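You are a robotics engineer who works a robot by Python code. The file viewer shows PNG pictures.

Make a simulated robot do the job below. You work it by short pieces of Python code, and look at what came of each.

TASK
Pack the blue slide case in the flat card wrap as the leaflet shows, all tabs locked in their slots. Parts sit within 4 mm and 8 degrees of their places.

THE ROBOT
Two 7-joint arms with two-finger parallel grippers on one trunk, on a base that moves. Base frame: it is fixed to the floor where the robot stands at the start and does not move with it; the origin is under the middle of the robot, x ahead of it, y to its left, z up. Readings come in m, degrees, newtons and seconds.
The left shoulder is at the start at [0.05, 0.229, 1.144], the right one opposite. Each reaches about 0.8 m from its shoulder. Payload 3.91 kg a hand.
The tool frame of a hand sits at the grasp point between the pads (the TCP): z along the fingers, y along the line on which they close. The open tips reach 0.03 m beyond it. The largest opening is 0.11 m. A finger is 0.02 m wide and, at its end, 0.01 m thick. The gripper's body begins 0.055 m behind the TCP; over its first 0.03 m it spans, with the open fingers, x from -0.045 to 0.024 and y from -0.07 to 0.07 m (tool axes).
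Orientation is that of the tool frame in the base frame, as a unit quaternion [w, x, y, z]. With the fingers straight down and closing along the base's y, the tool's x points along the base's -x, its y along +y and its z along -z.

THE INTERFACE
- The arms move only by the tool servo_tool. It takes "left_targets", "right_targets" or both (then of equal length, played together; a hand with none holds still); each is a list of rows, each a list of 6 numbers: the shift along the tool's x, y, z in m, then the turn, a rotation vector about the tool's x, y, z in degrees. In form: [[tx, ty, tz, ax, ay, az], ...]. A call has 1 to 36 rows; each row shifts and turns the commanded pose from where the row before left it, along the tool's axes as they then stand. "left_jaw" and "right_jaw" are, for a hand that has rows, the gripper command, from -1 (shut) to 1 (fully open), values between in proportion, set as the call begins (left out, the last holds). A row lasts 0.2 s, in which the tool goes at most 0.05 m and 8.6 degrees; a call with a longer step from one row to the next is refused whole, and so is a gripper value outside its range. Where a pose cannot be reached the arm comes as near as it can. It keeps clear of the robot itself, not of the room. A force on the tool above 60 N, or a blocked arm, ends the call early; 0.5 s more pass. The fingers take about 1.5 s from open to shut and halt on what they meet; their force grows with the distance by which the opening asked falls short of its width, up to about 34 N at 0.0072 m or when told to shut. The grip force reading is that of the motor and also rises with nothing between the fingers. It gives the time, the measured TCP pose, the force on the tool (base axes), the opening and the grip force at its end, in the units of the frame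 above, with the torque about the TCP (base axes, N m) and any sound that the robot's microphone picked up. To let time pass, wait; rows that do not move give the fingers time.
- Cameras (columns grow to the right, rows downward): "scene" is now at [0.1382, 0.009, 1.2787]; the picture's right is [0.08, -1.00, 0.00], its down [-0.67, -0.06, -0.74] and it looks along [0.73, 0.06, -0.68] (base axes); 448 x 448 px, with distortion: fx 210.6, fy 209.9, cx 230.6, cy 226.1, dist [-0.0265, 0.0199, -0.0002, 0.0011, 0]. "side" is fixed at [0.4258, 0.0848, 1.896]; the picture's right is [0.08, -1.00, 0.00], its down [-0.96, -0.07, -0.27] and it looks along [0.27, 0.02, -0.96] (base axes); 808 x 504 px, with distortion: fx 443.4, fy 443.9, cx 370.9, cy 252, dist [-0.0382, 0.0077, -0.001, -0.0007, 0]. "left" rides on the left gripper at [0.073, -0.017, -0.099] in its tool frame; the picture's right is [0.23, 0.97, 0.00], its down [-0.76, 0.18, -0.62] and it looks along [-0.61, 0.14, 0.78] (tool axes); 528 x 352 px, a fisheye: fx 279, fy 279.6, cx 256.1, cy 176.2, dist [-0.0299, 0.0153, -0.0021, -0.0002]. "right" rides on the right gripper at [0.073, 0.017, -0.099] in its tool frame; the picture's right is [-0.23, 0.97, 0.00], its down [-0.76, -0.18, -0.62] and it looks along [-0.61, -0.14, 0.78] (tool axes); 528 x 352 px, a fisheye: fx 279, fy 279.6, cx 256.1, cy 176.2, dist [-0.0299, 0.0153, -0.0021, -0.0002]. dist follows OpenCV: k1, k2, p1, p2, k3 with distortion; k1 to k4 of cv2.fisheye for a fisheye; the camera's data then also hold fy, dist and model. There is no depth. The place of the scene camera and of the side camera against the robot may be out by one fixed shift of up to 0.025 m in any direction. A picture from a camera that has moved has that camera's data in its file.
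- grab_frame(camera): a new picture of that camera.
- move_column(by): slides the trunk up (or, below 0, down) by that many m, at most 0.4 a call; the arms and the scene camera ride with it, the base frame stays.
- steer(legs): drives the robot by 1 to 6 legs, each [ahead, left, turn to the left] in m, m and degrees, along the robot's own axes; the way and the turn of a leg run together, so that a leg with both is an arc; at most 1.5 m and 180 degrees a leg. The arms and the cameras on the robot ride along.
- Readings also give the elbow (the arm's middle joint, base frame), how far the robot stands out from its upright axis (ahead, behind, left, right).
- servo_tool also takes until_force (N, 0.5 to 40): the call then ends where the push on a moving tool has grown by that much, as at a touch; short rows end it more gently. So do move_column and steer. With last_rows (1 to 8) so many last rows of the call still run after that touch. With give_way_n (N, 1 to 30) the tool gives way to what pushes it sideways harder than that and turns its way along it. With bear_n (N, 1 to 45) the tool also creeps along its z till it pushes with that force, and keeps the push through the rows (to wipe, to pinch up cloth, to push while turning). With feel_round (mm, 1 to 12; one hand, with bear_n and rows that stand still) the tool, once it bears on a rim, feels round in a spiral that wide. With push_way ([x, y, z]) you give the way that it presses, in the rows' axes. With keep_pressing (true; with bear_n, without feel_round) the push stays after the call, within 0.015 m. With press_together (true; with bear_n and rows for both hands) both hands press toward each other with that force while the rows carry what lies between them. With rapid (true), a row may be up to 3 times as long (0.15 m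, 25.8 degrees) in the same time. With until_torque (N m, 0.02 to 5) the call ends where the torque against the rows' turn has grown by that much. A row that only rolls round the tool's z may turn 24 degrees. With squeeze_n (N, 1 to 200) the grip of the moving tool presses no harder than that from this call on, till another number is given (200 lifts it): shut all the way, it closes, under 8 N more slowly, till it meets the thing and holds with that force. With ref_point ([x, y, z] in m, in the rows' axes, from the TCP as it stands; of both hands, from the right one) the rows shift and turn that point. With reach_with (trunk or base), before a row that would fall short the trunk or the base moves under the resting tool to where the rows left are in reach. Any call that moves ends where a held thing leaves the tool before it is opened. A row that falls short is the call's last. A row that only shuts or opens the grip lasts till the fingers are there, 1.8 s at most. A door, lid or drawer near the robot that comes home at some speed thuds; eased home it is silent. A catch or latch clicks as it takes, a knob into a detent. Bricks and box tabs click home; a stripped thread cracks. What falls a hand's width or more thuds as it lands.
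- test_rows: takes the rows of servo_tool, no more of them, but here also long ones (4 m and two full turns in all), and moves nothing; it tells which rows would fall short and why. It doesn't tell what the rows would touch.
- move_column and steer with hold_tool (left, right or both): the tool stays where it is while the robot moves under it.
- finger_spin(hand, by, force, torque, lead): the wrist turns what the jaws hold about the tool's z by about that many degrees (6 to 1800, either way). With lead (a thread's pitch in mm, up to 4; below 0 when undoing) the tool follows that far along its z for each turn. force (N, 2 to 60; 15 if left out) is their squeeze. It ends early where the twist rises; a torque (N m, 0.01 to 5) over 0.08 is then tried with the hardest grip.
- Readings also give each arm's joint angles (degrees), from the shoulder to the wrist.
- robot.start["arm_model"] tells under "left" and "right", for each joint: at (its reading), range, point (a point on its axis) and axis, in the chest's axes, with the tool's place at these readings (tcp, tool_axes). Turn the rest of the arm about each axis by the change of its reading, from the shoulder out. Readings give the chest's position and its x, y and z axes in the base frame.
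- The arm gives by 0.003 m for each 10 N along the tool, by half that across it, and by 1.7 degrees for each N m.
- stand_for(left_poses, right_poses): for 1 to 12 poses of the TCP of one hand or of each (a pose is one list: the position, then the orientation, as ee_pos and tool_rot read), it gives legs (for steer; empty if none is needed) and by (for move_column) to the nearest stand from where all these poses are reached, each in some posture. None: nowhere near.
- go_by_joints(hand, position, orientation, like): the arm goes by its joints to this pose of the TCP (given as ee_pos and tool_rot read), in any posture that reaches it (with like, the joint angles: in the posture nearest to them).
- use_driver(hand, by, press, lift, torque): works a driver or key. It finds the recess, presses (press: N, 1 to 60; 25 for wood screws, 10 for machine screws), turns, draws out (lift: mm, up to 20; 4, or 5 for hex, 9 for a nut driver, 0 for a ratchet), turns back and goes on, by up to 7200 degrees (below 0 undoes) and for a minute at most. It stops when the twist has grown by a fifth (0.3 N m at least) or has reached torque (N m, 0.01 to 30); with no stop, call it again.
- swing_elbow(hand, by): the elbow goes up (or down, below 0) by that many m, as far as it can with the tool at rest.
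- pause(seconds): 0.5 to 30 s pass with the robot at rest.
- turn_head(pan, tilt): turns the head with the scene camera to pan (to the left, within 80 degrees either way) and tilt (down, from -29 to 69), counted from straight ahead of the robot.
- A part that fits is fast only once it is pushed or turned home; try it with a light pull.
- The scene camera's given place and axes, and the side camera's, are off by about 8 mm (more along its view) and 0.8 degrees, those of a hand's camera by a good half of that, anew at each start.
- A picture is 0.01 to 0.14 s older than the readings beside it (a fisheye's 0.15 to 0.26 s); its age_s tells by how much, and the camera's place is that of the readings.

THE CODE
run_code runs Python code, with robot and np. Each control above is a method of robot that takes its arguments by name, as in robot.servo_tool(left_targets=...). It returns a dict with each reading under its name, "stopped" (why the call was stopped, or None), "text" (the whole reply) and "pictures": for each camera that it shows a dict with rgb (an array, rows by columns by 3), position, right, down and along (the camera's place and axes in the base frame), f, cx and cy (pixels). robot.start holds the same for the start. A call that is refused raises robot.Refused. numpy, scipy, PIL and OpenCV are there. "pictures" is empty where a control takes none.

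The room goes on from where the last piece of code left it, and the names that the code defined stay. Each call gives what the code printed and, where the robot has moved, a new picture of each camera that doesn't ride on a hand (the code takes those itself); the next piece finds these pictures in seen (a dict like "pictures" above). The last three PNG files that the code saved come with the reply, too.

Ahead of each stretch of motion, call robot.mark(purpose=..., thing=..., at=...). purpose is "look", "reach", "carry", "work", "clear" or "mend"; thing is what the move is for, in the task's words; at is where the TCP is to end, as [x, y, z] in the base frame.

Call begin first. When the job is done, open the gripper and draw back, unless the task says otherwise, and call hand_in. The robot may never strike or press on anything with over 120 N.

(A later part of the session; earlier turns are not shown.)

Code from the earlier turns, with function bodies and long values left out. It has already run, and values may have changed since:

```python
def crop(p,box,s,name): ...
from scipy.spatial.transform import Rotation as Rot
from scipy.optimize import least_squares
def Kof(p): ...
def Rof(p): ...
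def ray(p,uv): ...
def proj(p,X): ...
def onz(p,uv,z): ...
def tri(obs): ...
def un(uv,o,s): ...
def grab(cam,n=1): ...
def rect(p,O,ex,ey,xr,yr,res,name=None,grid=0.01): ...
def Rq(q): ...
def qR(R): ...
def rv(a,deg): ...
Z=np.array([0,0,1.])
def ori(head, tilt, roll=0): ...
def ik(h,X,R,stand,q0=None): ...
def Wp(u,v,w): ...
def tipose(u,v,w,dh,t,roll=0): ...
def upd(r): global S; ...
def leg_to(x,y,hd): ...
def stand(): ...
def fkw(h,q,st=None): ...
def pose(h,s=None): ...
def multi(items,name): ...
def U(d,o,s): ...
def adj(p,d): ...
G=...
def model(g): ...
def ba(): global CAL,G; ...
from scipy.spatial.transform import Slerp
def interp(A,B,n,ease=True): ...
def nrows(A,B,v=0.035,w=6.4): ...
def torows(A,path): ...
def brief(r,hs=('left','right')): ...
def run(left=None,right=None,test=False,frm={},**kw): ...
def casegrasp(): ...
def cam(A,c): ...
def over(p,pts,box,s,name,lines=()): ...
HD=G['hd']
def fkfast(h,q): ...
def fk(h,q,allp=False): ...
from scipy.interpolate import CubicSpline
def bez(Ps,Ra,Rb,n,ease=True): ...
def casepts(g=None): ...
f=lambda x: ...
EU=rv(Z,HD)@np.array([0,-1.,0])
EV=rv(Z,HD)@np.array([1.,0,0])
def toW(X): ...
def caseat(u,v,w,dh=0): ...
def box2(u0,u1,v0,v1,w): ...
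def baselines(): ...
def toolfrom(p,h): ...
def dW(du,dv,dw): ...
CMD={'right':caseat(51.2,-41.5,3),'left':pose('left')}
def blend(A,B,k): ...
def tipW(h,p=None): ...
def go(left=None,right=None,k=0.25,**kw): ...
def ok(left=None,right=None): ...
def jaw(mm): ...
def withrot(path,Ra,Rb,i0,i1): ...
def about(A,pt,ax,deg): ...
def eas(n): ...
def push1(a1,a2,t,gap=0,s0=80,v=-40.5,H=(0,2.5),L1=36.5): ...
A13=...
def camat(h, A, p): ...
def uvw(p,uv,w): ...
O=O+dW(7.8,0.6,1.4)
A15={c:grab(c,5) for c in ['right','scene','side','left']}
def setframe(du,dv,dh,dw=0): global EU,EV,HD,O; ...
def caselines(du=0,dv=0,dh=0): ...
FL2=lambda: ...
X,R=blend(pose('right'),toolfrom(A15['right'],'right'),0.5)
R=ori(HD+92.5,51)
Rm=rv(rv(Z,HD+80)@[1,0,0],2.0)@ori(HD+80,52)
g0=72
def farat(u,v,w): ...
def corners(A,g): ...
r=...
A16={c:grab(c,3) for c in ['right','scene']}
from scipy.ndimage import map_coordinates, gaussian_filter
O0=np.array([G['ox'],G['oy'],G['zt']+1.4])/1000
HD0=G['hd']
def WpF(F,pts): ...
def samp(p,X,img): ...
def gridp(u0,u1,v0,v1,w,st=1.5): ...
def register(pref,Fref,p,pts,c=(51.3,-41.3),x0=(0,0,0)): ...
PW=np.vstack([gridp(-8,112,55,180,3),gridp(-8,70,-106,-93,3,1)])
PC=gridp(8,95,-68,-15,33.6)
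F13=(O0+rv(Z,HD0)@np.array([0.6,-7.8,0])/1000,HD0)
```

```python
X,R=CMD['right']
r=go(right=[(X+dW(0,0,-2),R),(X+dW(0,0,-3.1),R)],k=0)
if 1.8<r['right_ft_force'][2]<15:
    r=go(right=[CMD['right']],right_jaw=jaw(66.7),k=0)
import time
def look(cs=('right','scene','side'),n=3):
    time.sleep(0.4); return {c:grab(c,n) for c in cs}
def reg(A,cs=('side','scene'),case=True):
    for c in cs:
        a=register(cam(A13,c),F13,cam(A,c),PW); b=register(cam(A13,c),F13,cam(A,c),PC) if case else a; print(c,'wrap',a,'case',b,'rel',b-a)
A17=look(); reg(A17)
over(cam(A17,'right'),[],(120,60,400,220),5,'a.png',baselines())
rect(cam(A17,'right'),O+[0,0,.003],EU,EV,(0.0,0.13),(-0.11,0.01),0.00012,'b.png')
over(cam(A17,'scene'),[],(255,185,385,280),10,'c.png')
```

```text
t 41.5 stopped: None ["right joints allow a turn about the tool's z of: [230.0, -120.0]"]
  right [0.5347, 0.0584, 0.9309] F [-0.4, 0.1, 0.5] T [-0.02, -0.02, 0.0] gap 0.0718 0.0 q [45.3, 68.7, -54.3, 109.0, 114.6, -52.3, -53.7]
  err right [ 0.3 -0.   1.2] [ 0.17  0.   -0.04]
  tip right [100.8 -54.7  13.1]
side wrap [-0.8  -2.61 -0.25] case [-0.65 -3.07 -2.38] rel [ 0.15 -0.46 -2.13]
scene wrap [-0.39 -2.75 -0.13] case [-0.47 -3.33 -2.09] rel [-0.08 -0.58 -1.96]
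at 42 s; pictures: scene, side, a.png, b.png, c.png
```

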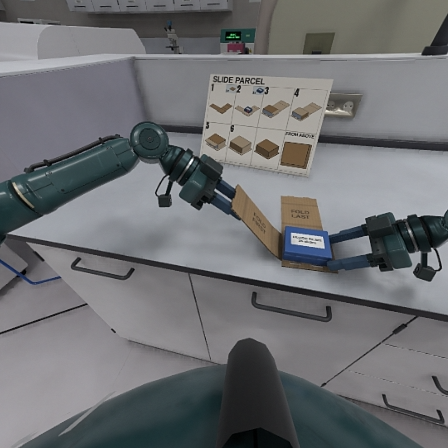

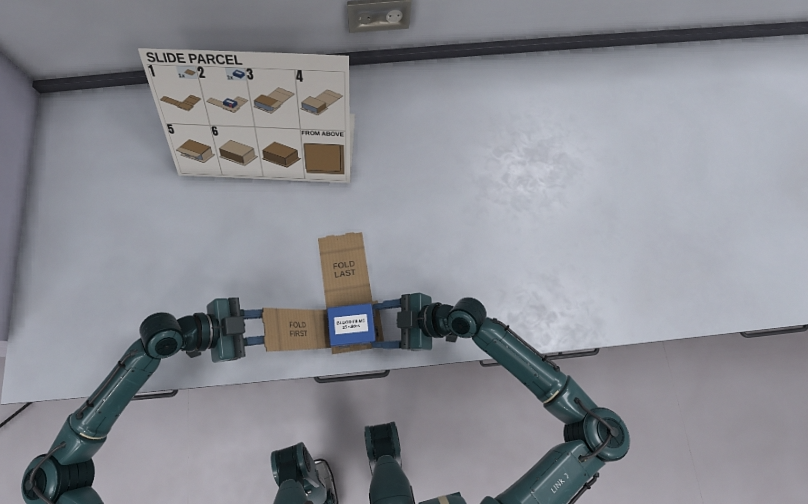

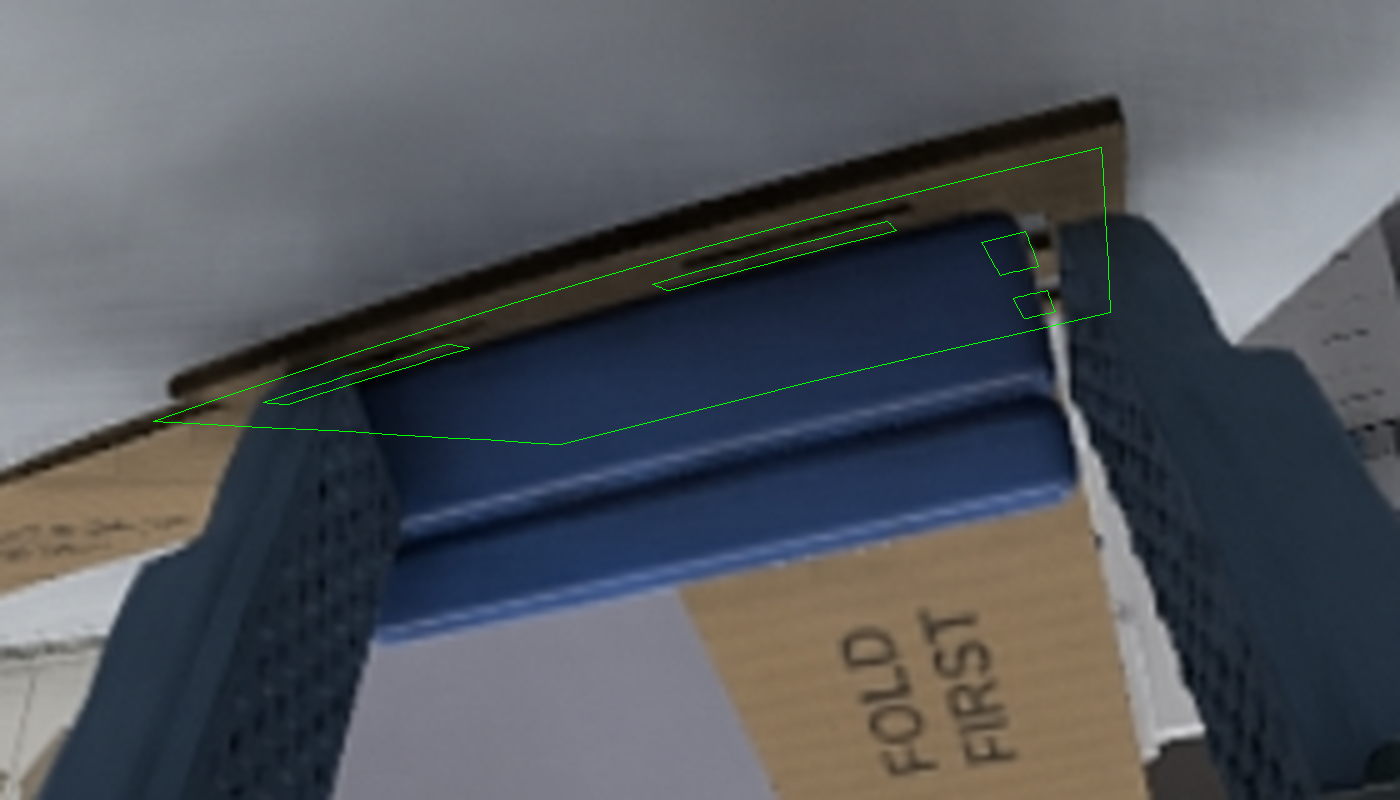

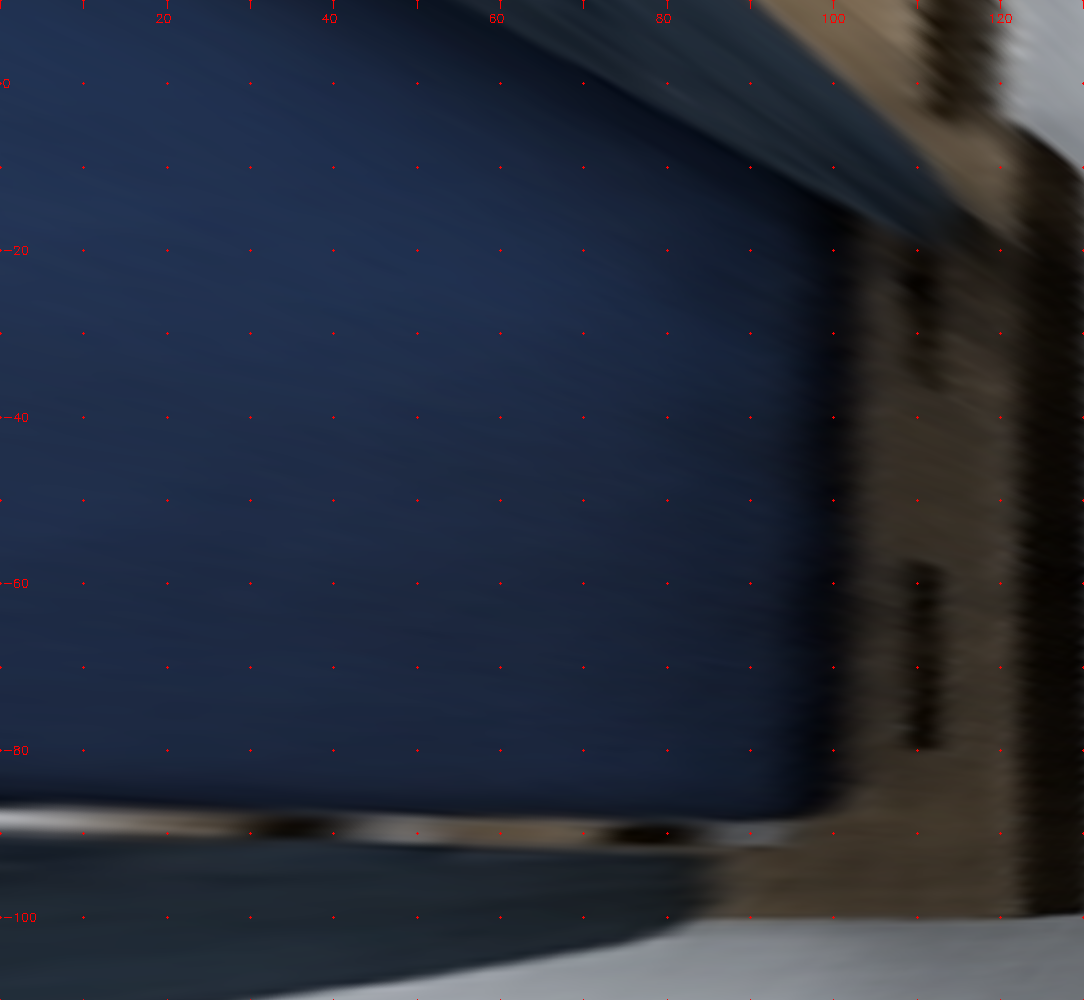

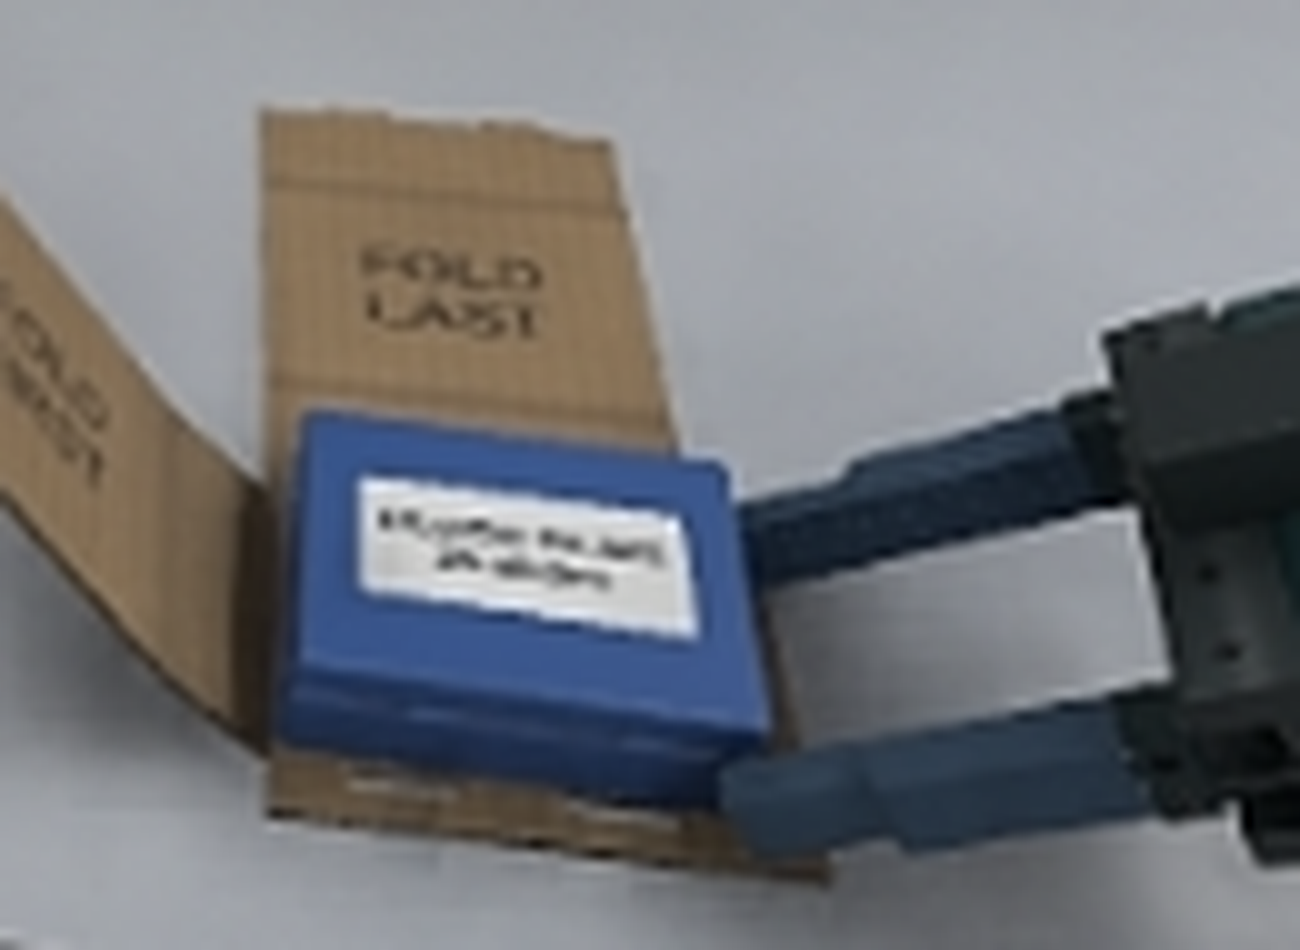

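```python
X,R=CMD['right']; B=(X+dW(0,0,-1.3),R)
r=go(right=[B,B,B],k=0)
if 1.8<r['right_ft_force'][2]<15:
    r=go(right=[CMD['right']],right_jaw=jaw(67.4),k=0)
A17=look(); reg(A17)
over(cam(A17,'right'),[],(120,60,400,220),5,'a.png',baselines())
rect(cam(A17,'right'),O+[0,0,.003],EU,EV,(0.0,0.13),(-0.11,0.01),0.00012,'b.png')
over(cam(A17,'scene'),[],(255,185,385,280),10,'c.png')
```

```text
t 42.2 stopped: None ["right joints allow a turn about the tool's z of: [230.0, -120.0]"]
  right [0.5347, 0.0586, 0.9305] F [-0.3, 0.4, 3.5] T [0.09, -0.11, -0.01] gap 0.0718 0.3 q [45.1, 68.7, -54.3, 109.0, 114.7, -52.0, -54.1]
  err right [0.3 0.2 2.1] [ 0.28 -0.17 -0.19]
  tip right [100.6 -54.6  12.8]
t 42.8 stopped: None ["right joints allow a turn about the tool's z of: [230.0, -120.0]"]
  right [0.5349, 0.0587, 0.9304] F [-1.3, -0.1, 4.5] T [0.07, -0.12, 0.02] gap 0.068 0.3 q [45.1, 68.6, -54.2, 108.9, 114.8, -52.1, -54.2]
  err right [0.5 0.3 2. ] [ 0.03 -0.35 -0.34]
  tip right [100.4 -54.5  12.8]
side wrap [-0.48 -2.51 -0.13] case [-1.05 -1.59 -1.3 ] rel [-0.57  0.92 -1.17]
scene wrap [-0.21 -2.42 -0.06] case [-0.94 -1.71 -1.12] rel [-0.73  0.71 -1.06]
at 43 s; pictures: scene, side, a.png, b.png, c.png
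```

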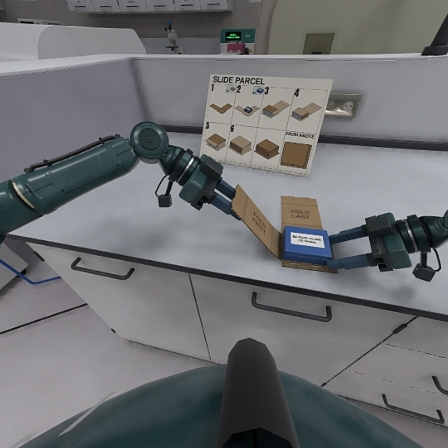

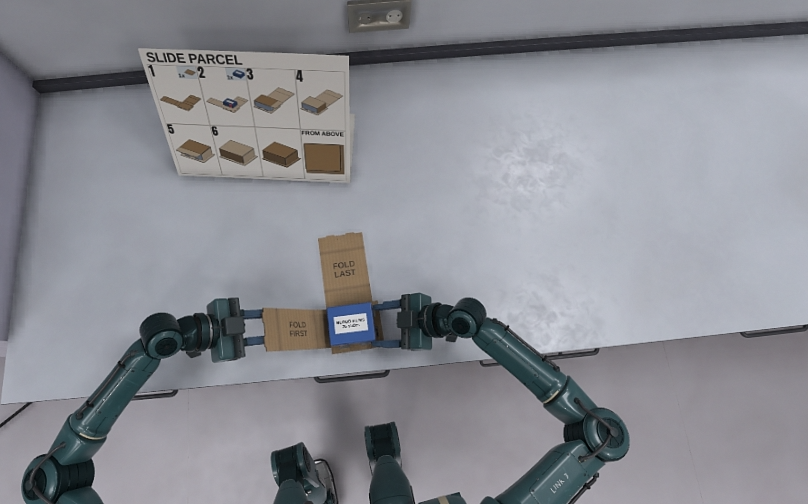

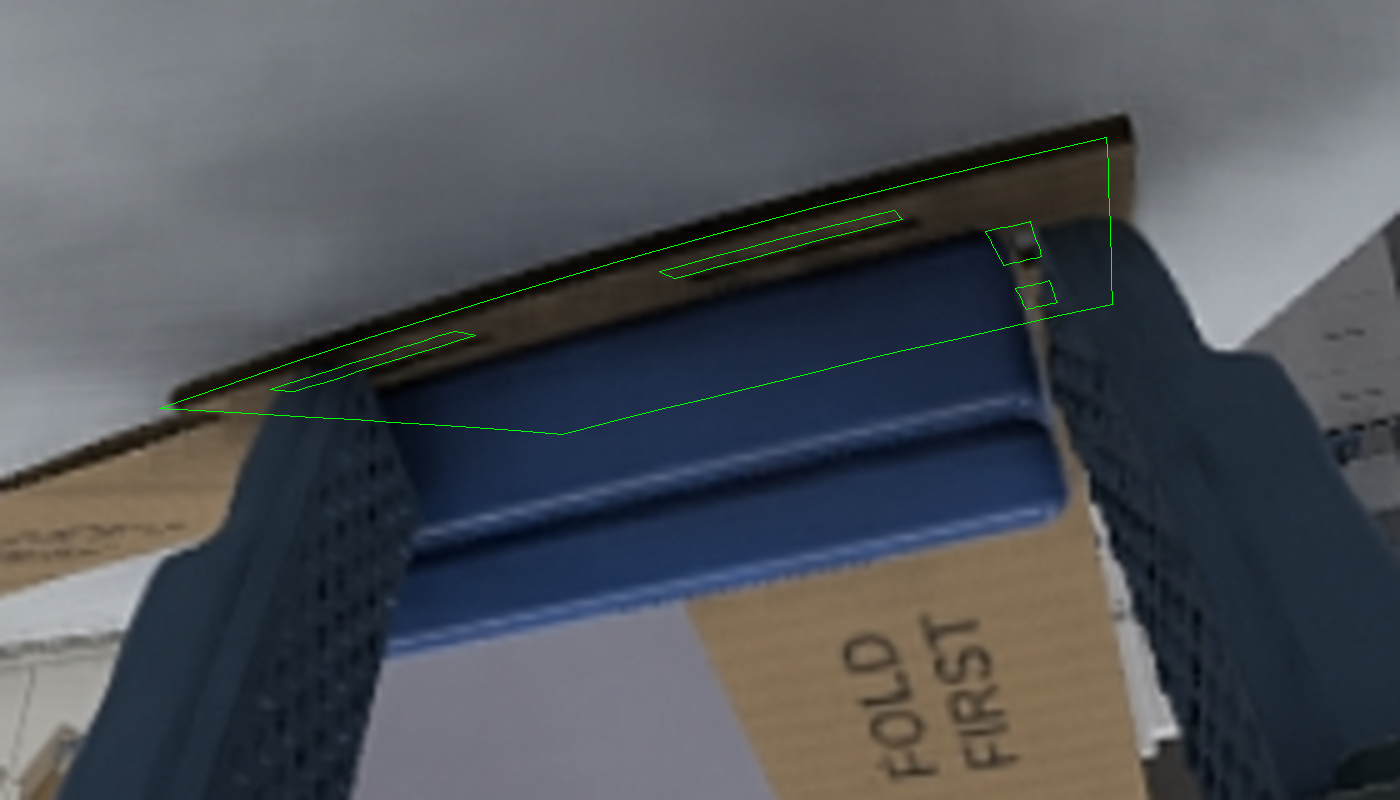

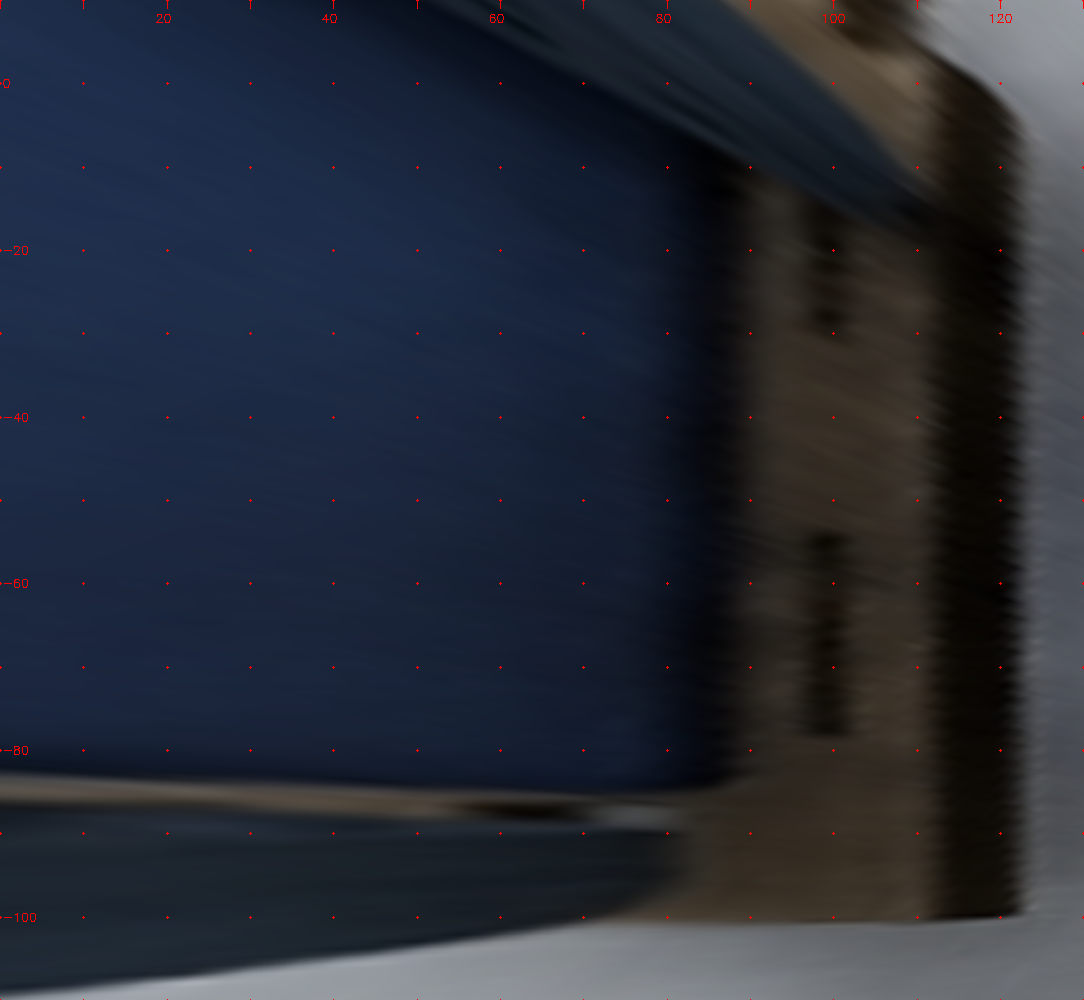

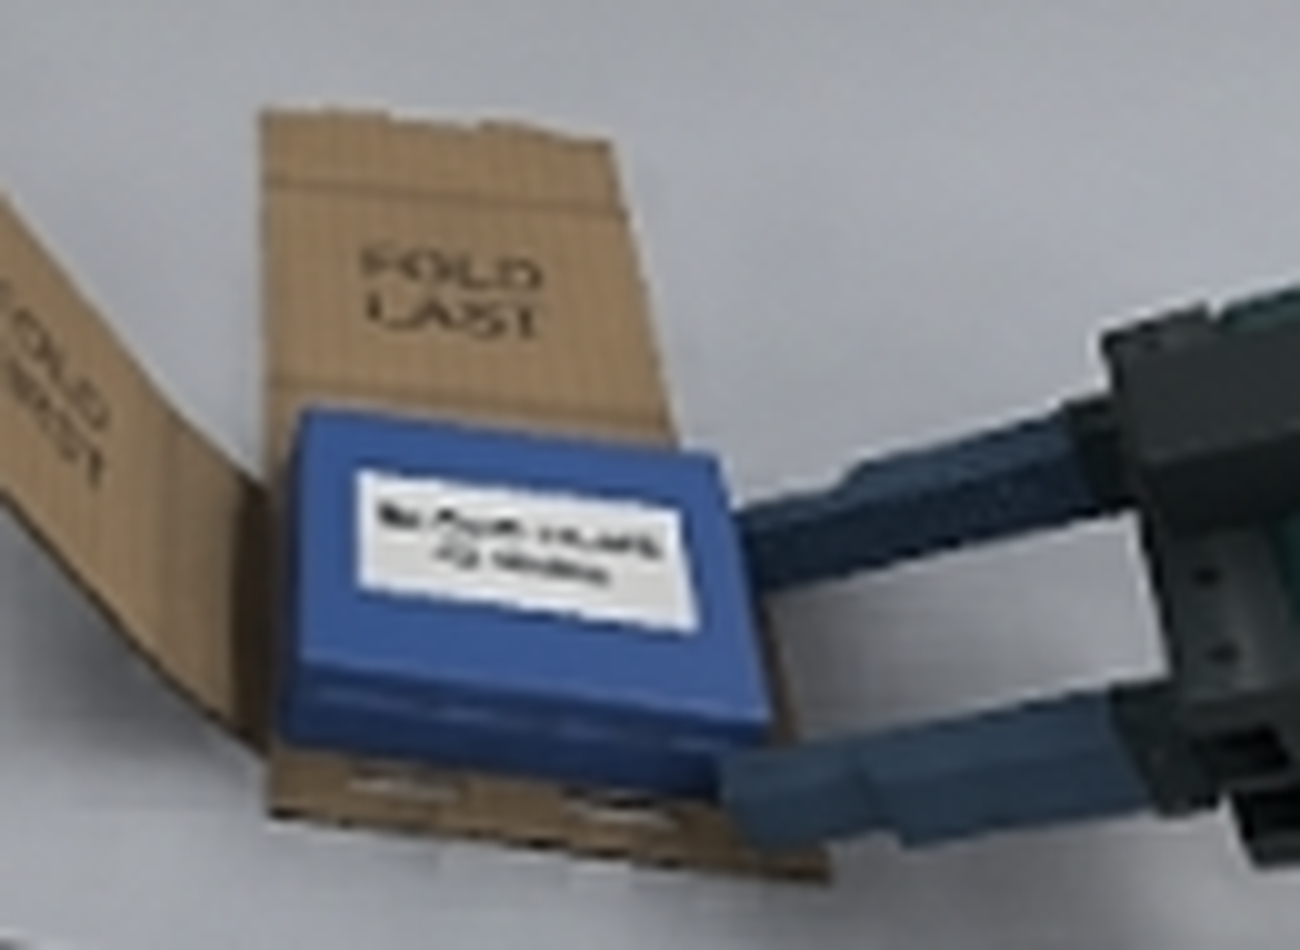

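```python
setframe(-0.35,-2.4,-0.1)
print(tipW('left',CMD['left']))
def smooth(keys,n):
    # keys: poses; spline through them, eased by arc length
    Xs=np.array([k[0] for k in keys]); L=np.r_[0,np.cumsum(np.linalg.norm(np.diff(Xs,axis=0),axis=1))]; L/=L[-1]
    cs=CubicSpline(L,Xs,bc_type='natural'); sl=Slerp(L,Rot.from_matrix([k[1] for k in keys]))
    return [(cs(s),sl(s).as_matrix()) for s in eas(n)]
keys=[CMD['left']]+[push1(a1,a2,52,s0=s0,v=v,H=(0,1.5)) for a1,a2,s0,v in [(55,20,84,-35),(75,28,82,-37),(89,38,81,-38),(92,52,80,-38),(92,68,80,-38)]]
pl=smooth(keys,16)
print(np.array([tipW('left',p) for p in pl]))
if ok(left=pl):
    robot.mark(purpose='work',thing='first flap of the card wrap',at=push1(90,90,52,v=-38,H=(0,1.5))[0].tolist())
    r=go(left=pl); brief(r,['right'])
    A18=look(('right','scene','side','left')); reg(A18,case=False)
    over(cam(A18,'right'),[],(100,40,420,260),4,'a.png')
    over(cam(A18,'left'),[],(0,0,528,352),2.5,'b.png',baselines())
    over(cam(A18,'scene'),[],(235,155,385,280),9,'c.png')
```

```text
[-92.3 -33.9  93.1]
[[-87.1 -34.   96.3]
 [-79.9 -34.1 100.6]
 [-70.8 -34.3 105.7]
 [-60.  -34.7 110.9]
 [-47.6 -35.1 115.4]
 [-33.6 -35.5 118.5]
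 [-18.6 -36.1 119.9]
 [ -3.  -36.7 119.5]
 [ 12.4 -37.3 117.4]
 [ 27.  -37.7 113.4]
 [ 40.2 -37.9 107.7]
 [ 51.3 -38.  100.4]
 [ 60.1 -38.   92.1]
 [ 66.2 -38.   83.8]
 [ 70.2 -38.   76.5]
 [ 72.8 -38.   71. ]]
every row is in reach
t 46.3 stopped: None ["left joints allow a turn about the tool's z of: [130.0, -240.0]"]
  left [0.5362, 0.1351, 0.9894] F [0.5, 0.0, 1.2] T [0.03, 0.05, -0.03] gap 0.0366 0.1 q [74.6, 13.5, -75.7, 84.3, 100.6, -53.4, -34.6]
  err left [ 1.2 -0.8  0.6] [-0.02  0.09  0.16]
  tip left [ 73.8 -37.   71.6]
t 46.3 stopped: None ["left joints allow a turn about the tool's z of: [130.0, -240.0]"]
  right [0.5338, 0.0575, 0.93] F [-0.5, -0.1, 4.9] T [0.1, -0.15, -0.05] gap 0.0679 0.1 q [45.1, 68.7, -54.2, 108.9, 114.7, -52.0, -54.0]
side wrap [-0.93  0.01 -0.06] case [-0.93  0.01 -0.06] rel [0. 0. 0.]
scene wrap [58.43 20.4  30.84] case [58.43 20.4  30.84] rel [0. 0. 0.]
at 46 s; pictures: scene, side, a.png, b.png, c.png
```

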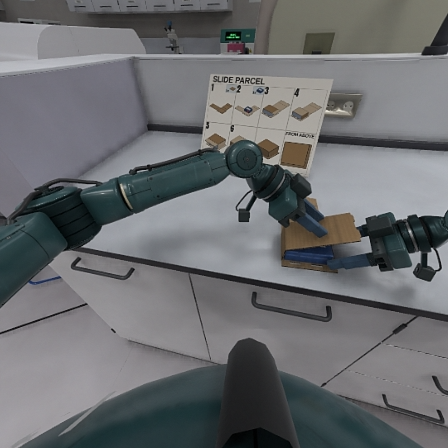

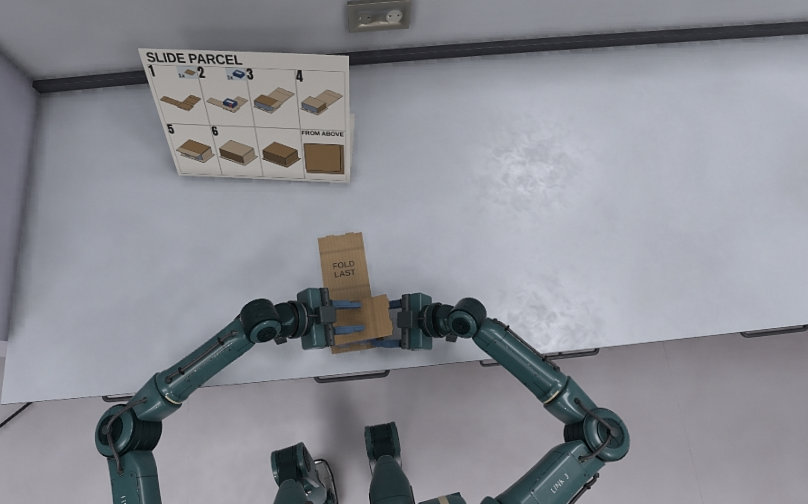

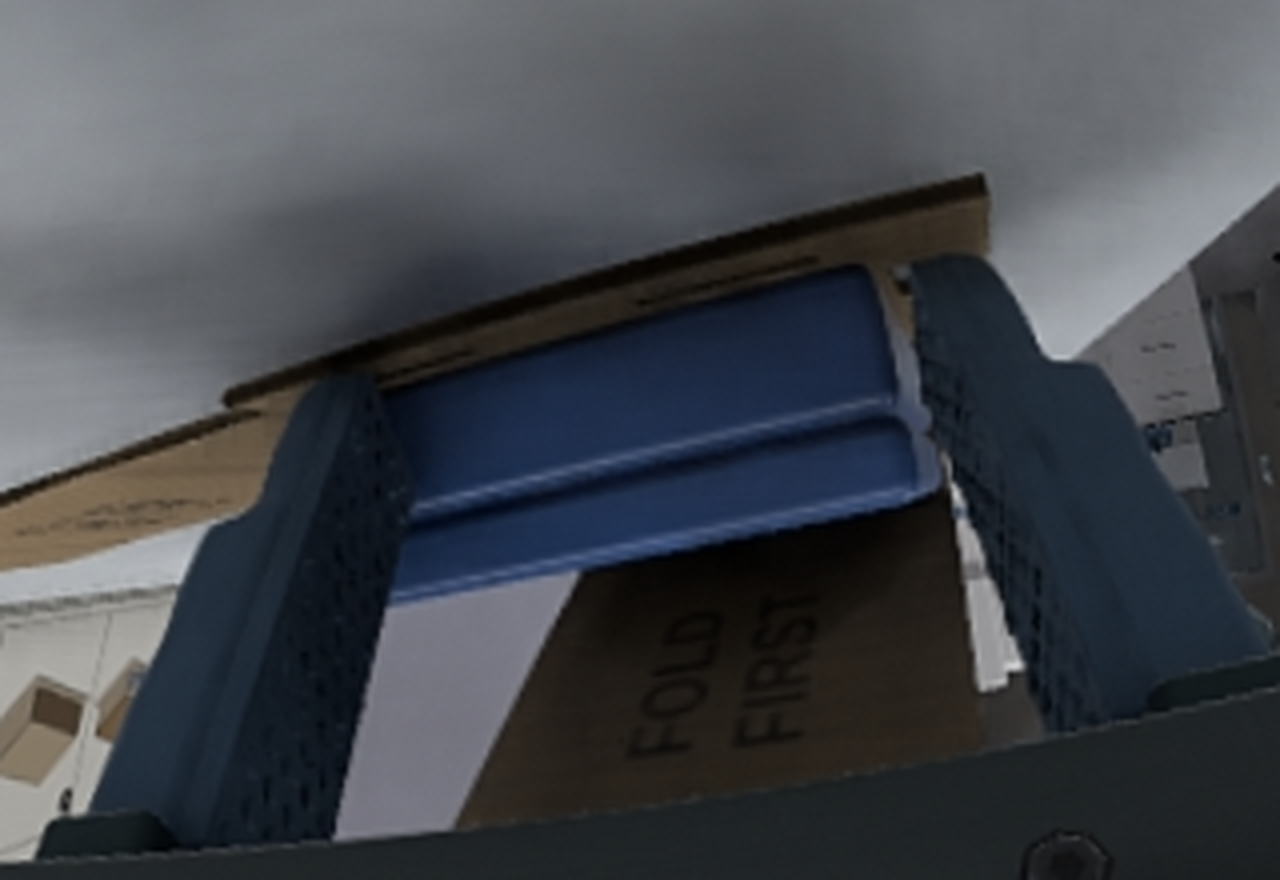

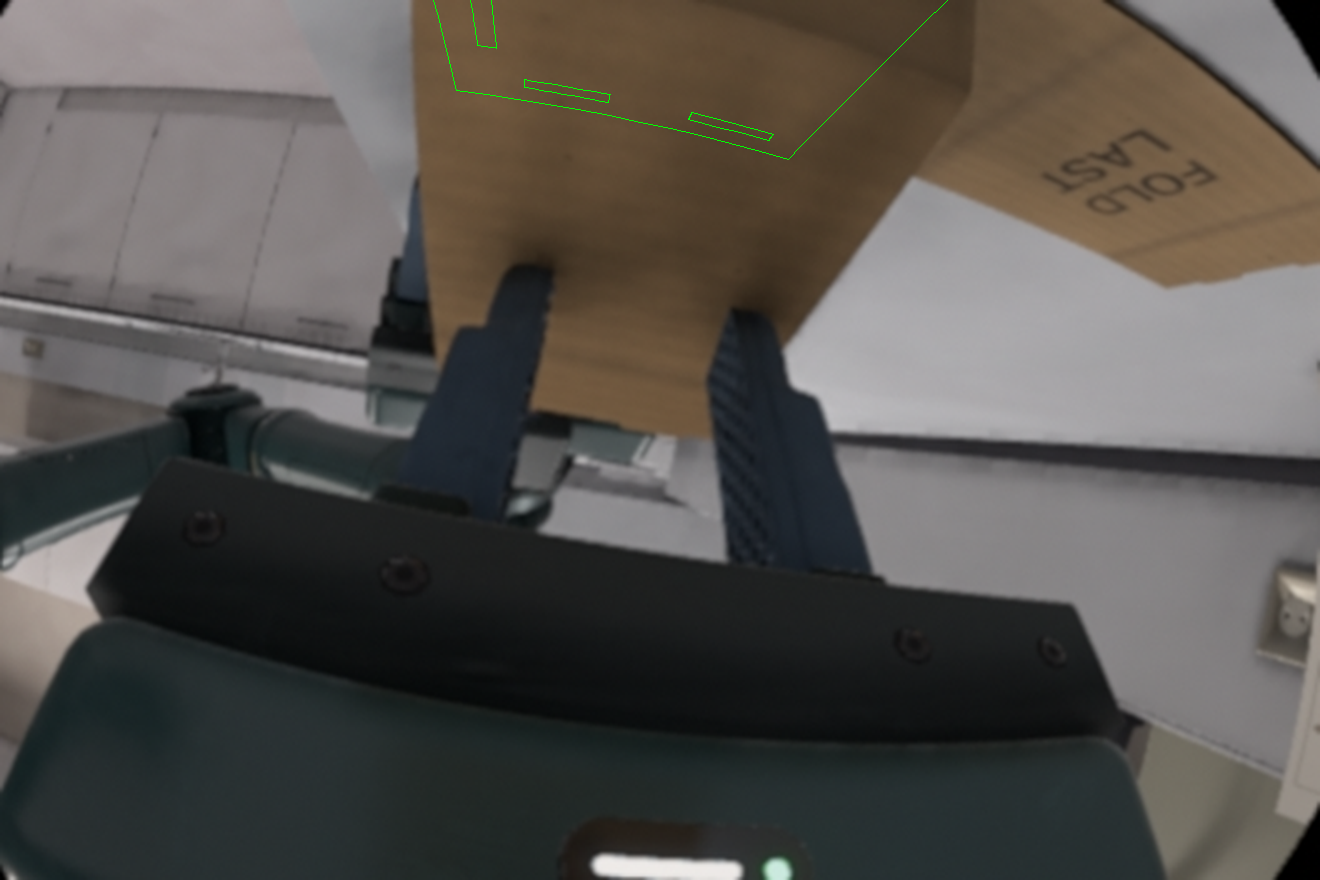

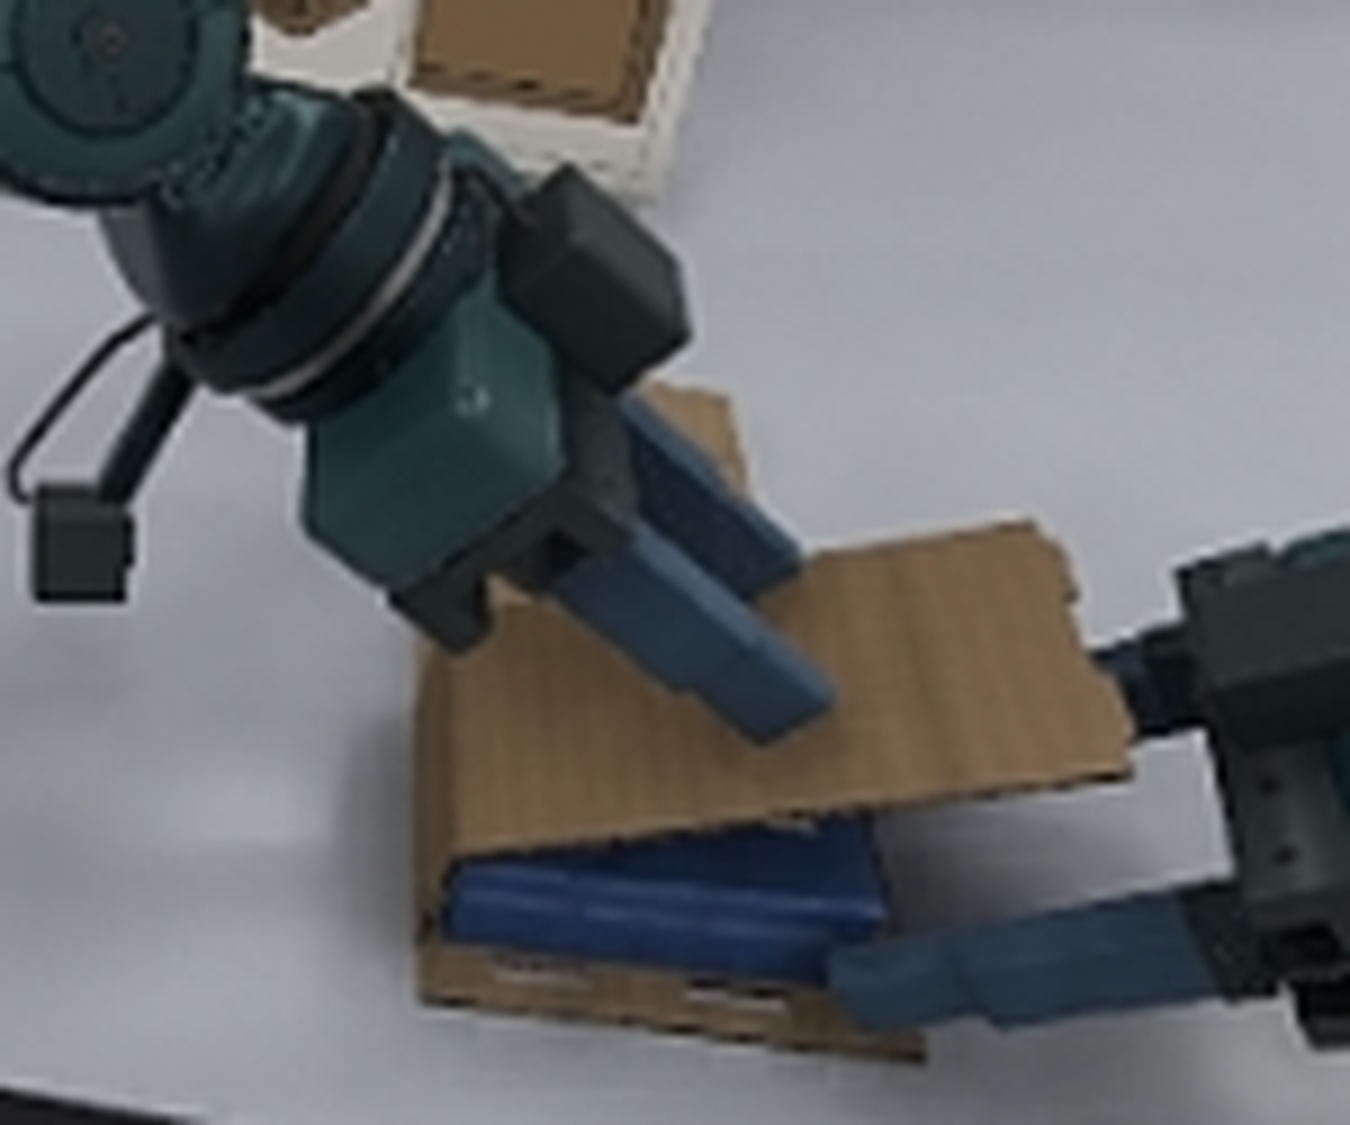

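```python
def onplane(p,uv,ax,val):
    o,d=ray(p,uv); a=toW(o); b=toW(o+d)-a; return (a+b*(val-a[ax])/b[ax]).round(1)
ps=cam(A18,'scene')
print([uvw(ps,un(q,(235,155),9),3) for q in [(418,997),(927,1055)]])
SC=dW(0.6,0.8,0)
def scam(A): p=cam(A,'scene'); p['position']=p['position']+SC; return p
ps=scam(A18)
print([onplane(ps,un(q,(235,155),9),1,-82.8) for q in [(418,935),(452,857),(965,790),(1134,767)]])
print([onplane(ps,un(q,(235,155),9),1,0.2) for q in [(890,543),(1033,518)]])
print(toW(tri([(ps,un((1134,767),(235,155),9)),(cam(A18,'side'),(391.5,335.5))])[0]))
pl_=camat('left',CMD['left'],A18['left'])
print([onplane(pl_,un(q,(0,0),2.5),1,0.2) for q in [(970,97),(975,0),(790,343)]])
print(corners(CMD['left'],36))
rect(ps,Wp(0,-82.8,0),EU,Z,(-0.02,0.15),(-0.02,0.11),0.00014,'a.png')
crop(A18['side'],(290,280,430,365),9,'b.png')
```

```text
[array([ -1.3, -99.5,   3. ]), array([115.1, -97.8,   3. ])]
[array([ -1.1, -82.8,   6.8]), array([  2.2, -82.8,  36.4]), array([102.5, -82.8,  76.2]), array([131.8, -82.8,  88.1])]
[array([102.2,   0.2,  76.1]), array([131.2,   0.2,  87.6])]
[130.0431 -85.6357  90.7137]
[array([ 8.6,  0.2, 33.4]), array([ 6.8,  0.2, 14.2]), array([80.5,  0.2, 66.3])]
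[[ 67.2 -65.7  63.6]
 [ 79.  -65.7  78.7]
 [ 67.2 -55.7  63.6]
 [ 79.  -55.7  78.7]
 [ 67.2 -19.7  63.6]
 [ 79.  -19.7  78.7]
 [ 67.2  -9.7  63.6]
 [ 79.   -9.7  78.7]]
at 46 s; pictures: a.png, b.png
```

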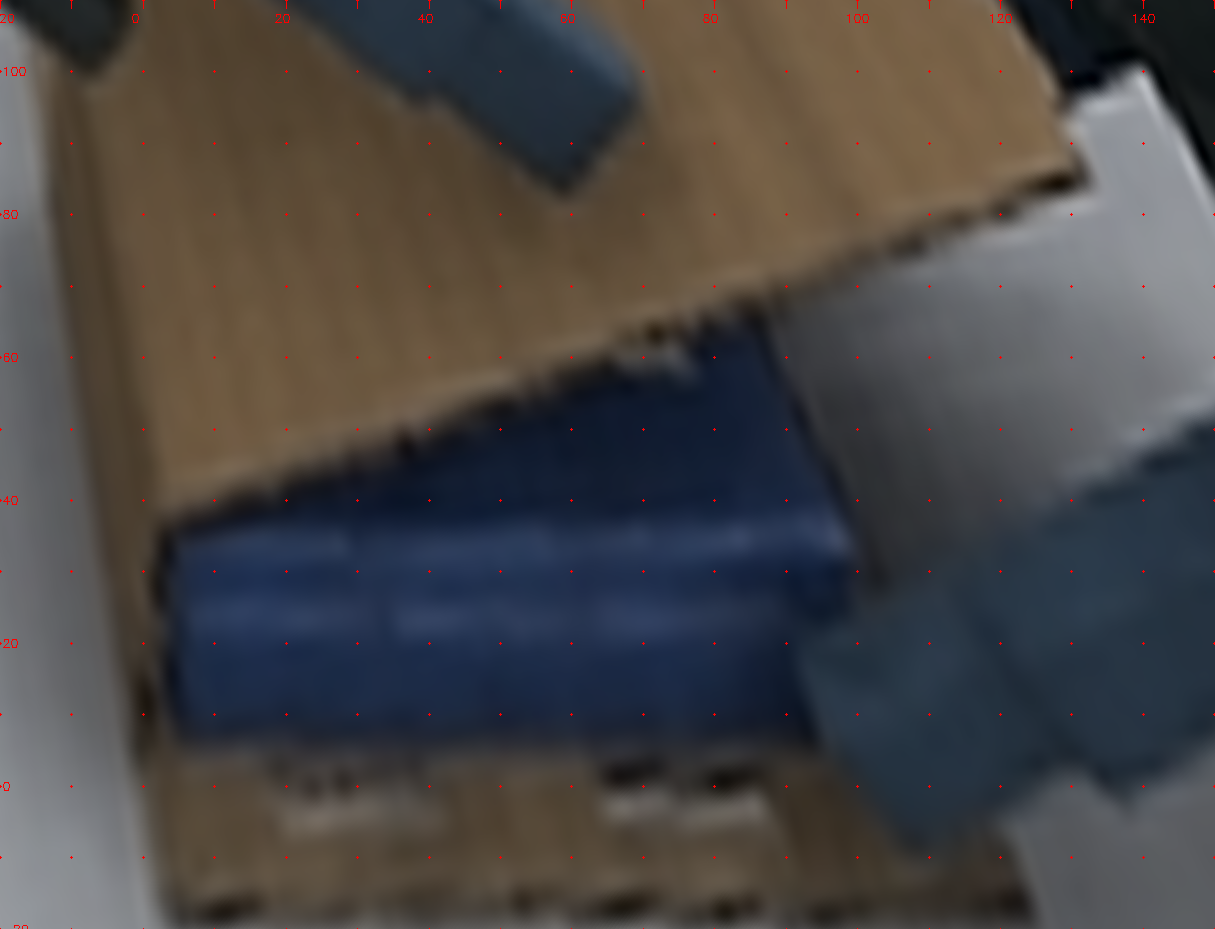

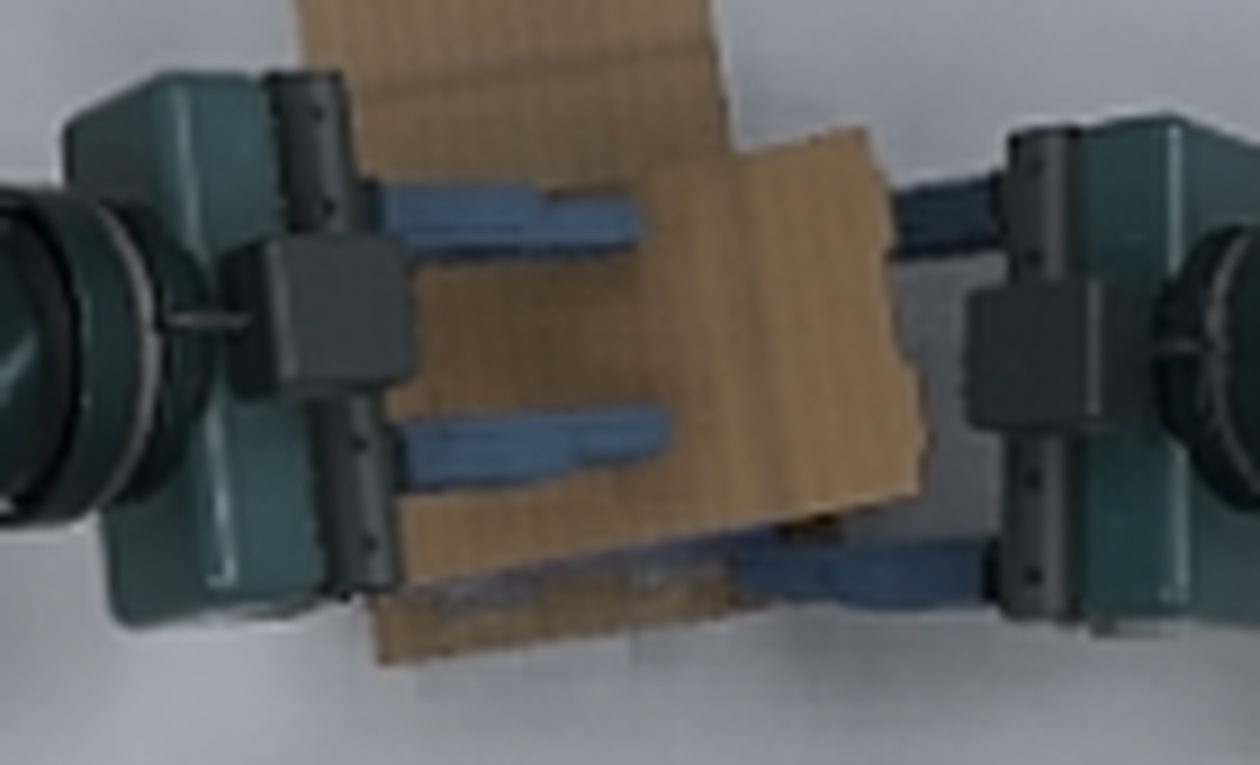

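```python
def endpush(beta,H3=(105.5,35.6),r=25,t=22,gap=0):
    b=np.radians(beta); tt=np.radians(t); e=np.array([np.cos(b),-np.sin(b)]); m=np.array([np.sin(b),np.cos(b)])
    return np.array(H3)+r*e+(1.5+gap)*m+9.6*np.array([np.cos(tt),-np.sin(tt)])
def R1(beta,v=-41.3,t=22,**kw):
    p=endpush(beta,t=t,**kw); return tipose(p[0],v,p[1],90,t)
X,R=CMD['right']
p1=[(X+dW(2,-1.5,4),R),(X+dW(16,-2,7),R)]
keysR=[p1[-1],tipose(150,-46,20,85,40),tipose(162,-42,38,89,28),tipose(155,-41.3,53,90,23),tipose(142,-41.3,47,90,22),tipose(140,-41.3,34,90,22),R1(22)]
pr=smooth(keysR,14)
keysL=[CMD['left'],push1(91,79,52,v=-38,H=(0,1.5)),push1(90,90.5,52,v=-38,H=(0,1.5))]
pl=[CMD['left']]*2+smooth(keysL,6); pl+=[pl[-1]]*6
for a,b in zip(pr,pl):
    c=corners(b,36)[0]; an=np.arctan2(c[2]-38,c[0]-1); print(corners(a,36)[[1,7]].ravel(),np.round([1+142*np.cos(an),36.5+142*np.sin(an)]),c)
ok(left=[CMD['left']]*2+pl,right=p1+pr)
```

```text
[120.5 -24.6  23.7 111.5 -79.8  25.3] [133.  88.] [ 67.2 -65.7  63.6]
[126.6 -23.   23.1 118.4 -78.3  24.3] [133.  88.] [ 67.2 -65.7  63.6]
[133.8 -21.   23.  126.7 -76.5  23.7] [135.  83.] [ 67.8 -65.8  60.9]
[141.2 -18.8  24.3 135.5 -74.5  24.5] [138.  74.] [ 68.8 -65.9  56.6]
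[147.8 -16.6  28.  143.6 -72.4  27.9] [140.  64.] [ 69.7 -66.   51.4]
[152.5 -14.8  34.6 150.  -70.7  34.5] [142.  53.] [ 70.2 -66.   46.1]
[154.  -13.7  43.6 153.  -69.7  43.6] [143.  44.] [ 70.4 -66.   41.7]
[151.1 -13.3  53.4 150.7 -69.3  53.4] [143.  38.] [ 70.4 -66.   38.9]
[143.6 -13.3  56.9 143.6 -69.3  56.9] [143.  38.] [ 70.4 -66.   38.9]
[134.7 -13.3  52.7 134.7 -69.3  52.7] [143.  38.] [ 70.4 -66.   38.9]
[131.4 -13.3  45.1 131.4 -69.3  45.1] [143.  38.] [ 70.4 -66.   38.9]
[131.1 -13.3  37.5 131.1 -69.3  37.5] [143.  38.] [ 70.4 -66.   38.9]
[130.2 -13.3  31.6 130.2 -69.3  31.6] [143.  38.] [ 70.4 -66.   38.9]
[129.2 -13.3  27.6 129.2 -69.3  27.6] [143.  38.] [ 70.4 -66.   38.9]
every row is in reach
at 46 s; pictures: scene, side
```

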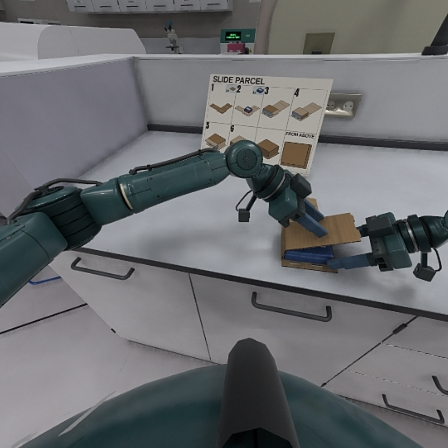

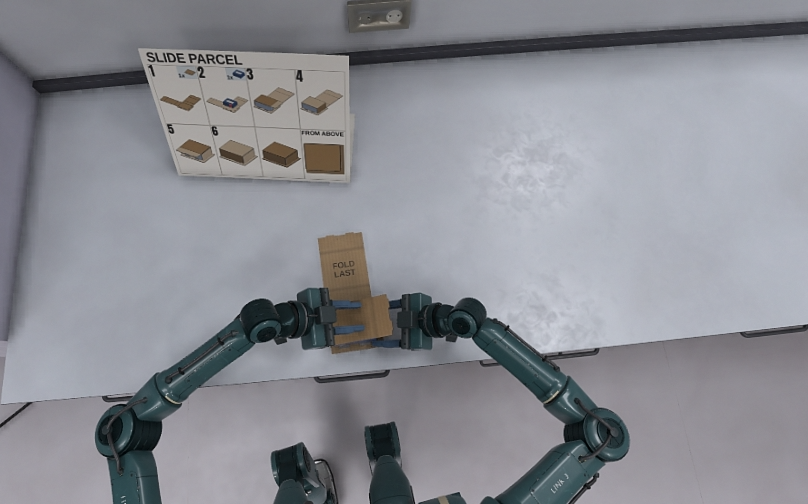

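```python
robot.mark(purpose='work',thing='first flap of the card wrap and its end panel',at=pr[-1][0].tolist())
r=go(right=p1)
pr=smooth([CMD['right']]+keysR[1:],14)
r=go(pl,pr,right_jaw=jaw(36))
def show1(A):
    over(cam(A,'right'),[],(100,20,420,240),4,'a.png')
    over(cam(A,'left'),[],(100,0,528,260),3,'b.png')
    rect(scam(A),Wp(0,-82.8,0),EU,Z,(-0.03,0.16),(-0.03,0.11),0.00015,'c.png')
    print('side',register(cam(A13,'side'),F13,cam(A,'side'),PW))
A19=look(('right','scene','side','left')); show1(A19)
```

```text
t 47.2 stopped: None ["right joints allow a turn about the tool's z of: [230.0, -120.0]"]
  right [0.5359, 0.0418, 0.9348] F [-0.8, 0.3, -0.8] T [0.01, -0.01, 0.03] gap 0.0679 0.0 q [44.4, 70.9, -52.9, 108.5, 117.6, -53.7, -56.3]
  err right [-0.1 -0.6 -0.6] [-0.12 -0.    0.1 ]
  tip right [117.7 -54.9  17. ]
t 50.2 stopped: None ["left joints allow a turn about the tool's z of: [130.0, -240.0]", "right joints allow a turn about the tool's z of: [210.0, -130.0]"]
  left [0.5371, 0.1317, 0.9646] F [0.9, 0.0, -0.3] T [0.03, 0.01, 0.0] gap 0.0366 0.1 q [72.8, 13.2, -77.8, 83.3, 100.2, -50.9, -36.3]
  right [0.5553, 0.0375, 0.9526] F [0.8, -1.5, 1.9] T [0.03, 0.04, 0.01] gap 0.036 0.1 q [64.3, 59.0, -59.9, 105.1, 94.5, -84.2, -42.9]
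  err left [ 1.3 -0.8  0.4] [-0.17  0.17  0.06]
  err right [ 1.1 -0.   1.4] [ 0.14 -0.22 -0.04]
  tip left [ 77.3 -36.8  46.7]
  tip right [138.3 -40.2  25.5]
side [-1.    0.21 -0.21]
at 50 s; pictures: scene, side, a.png, b.png, c.png
```

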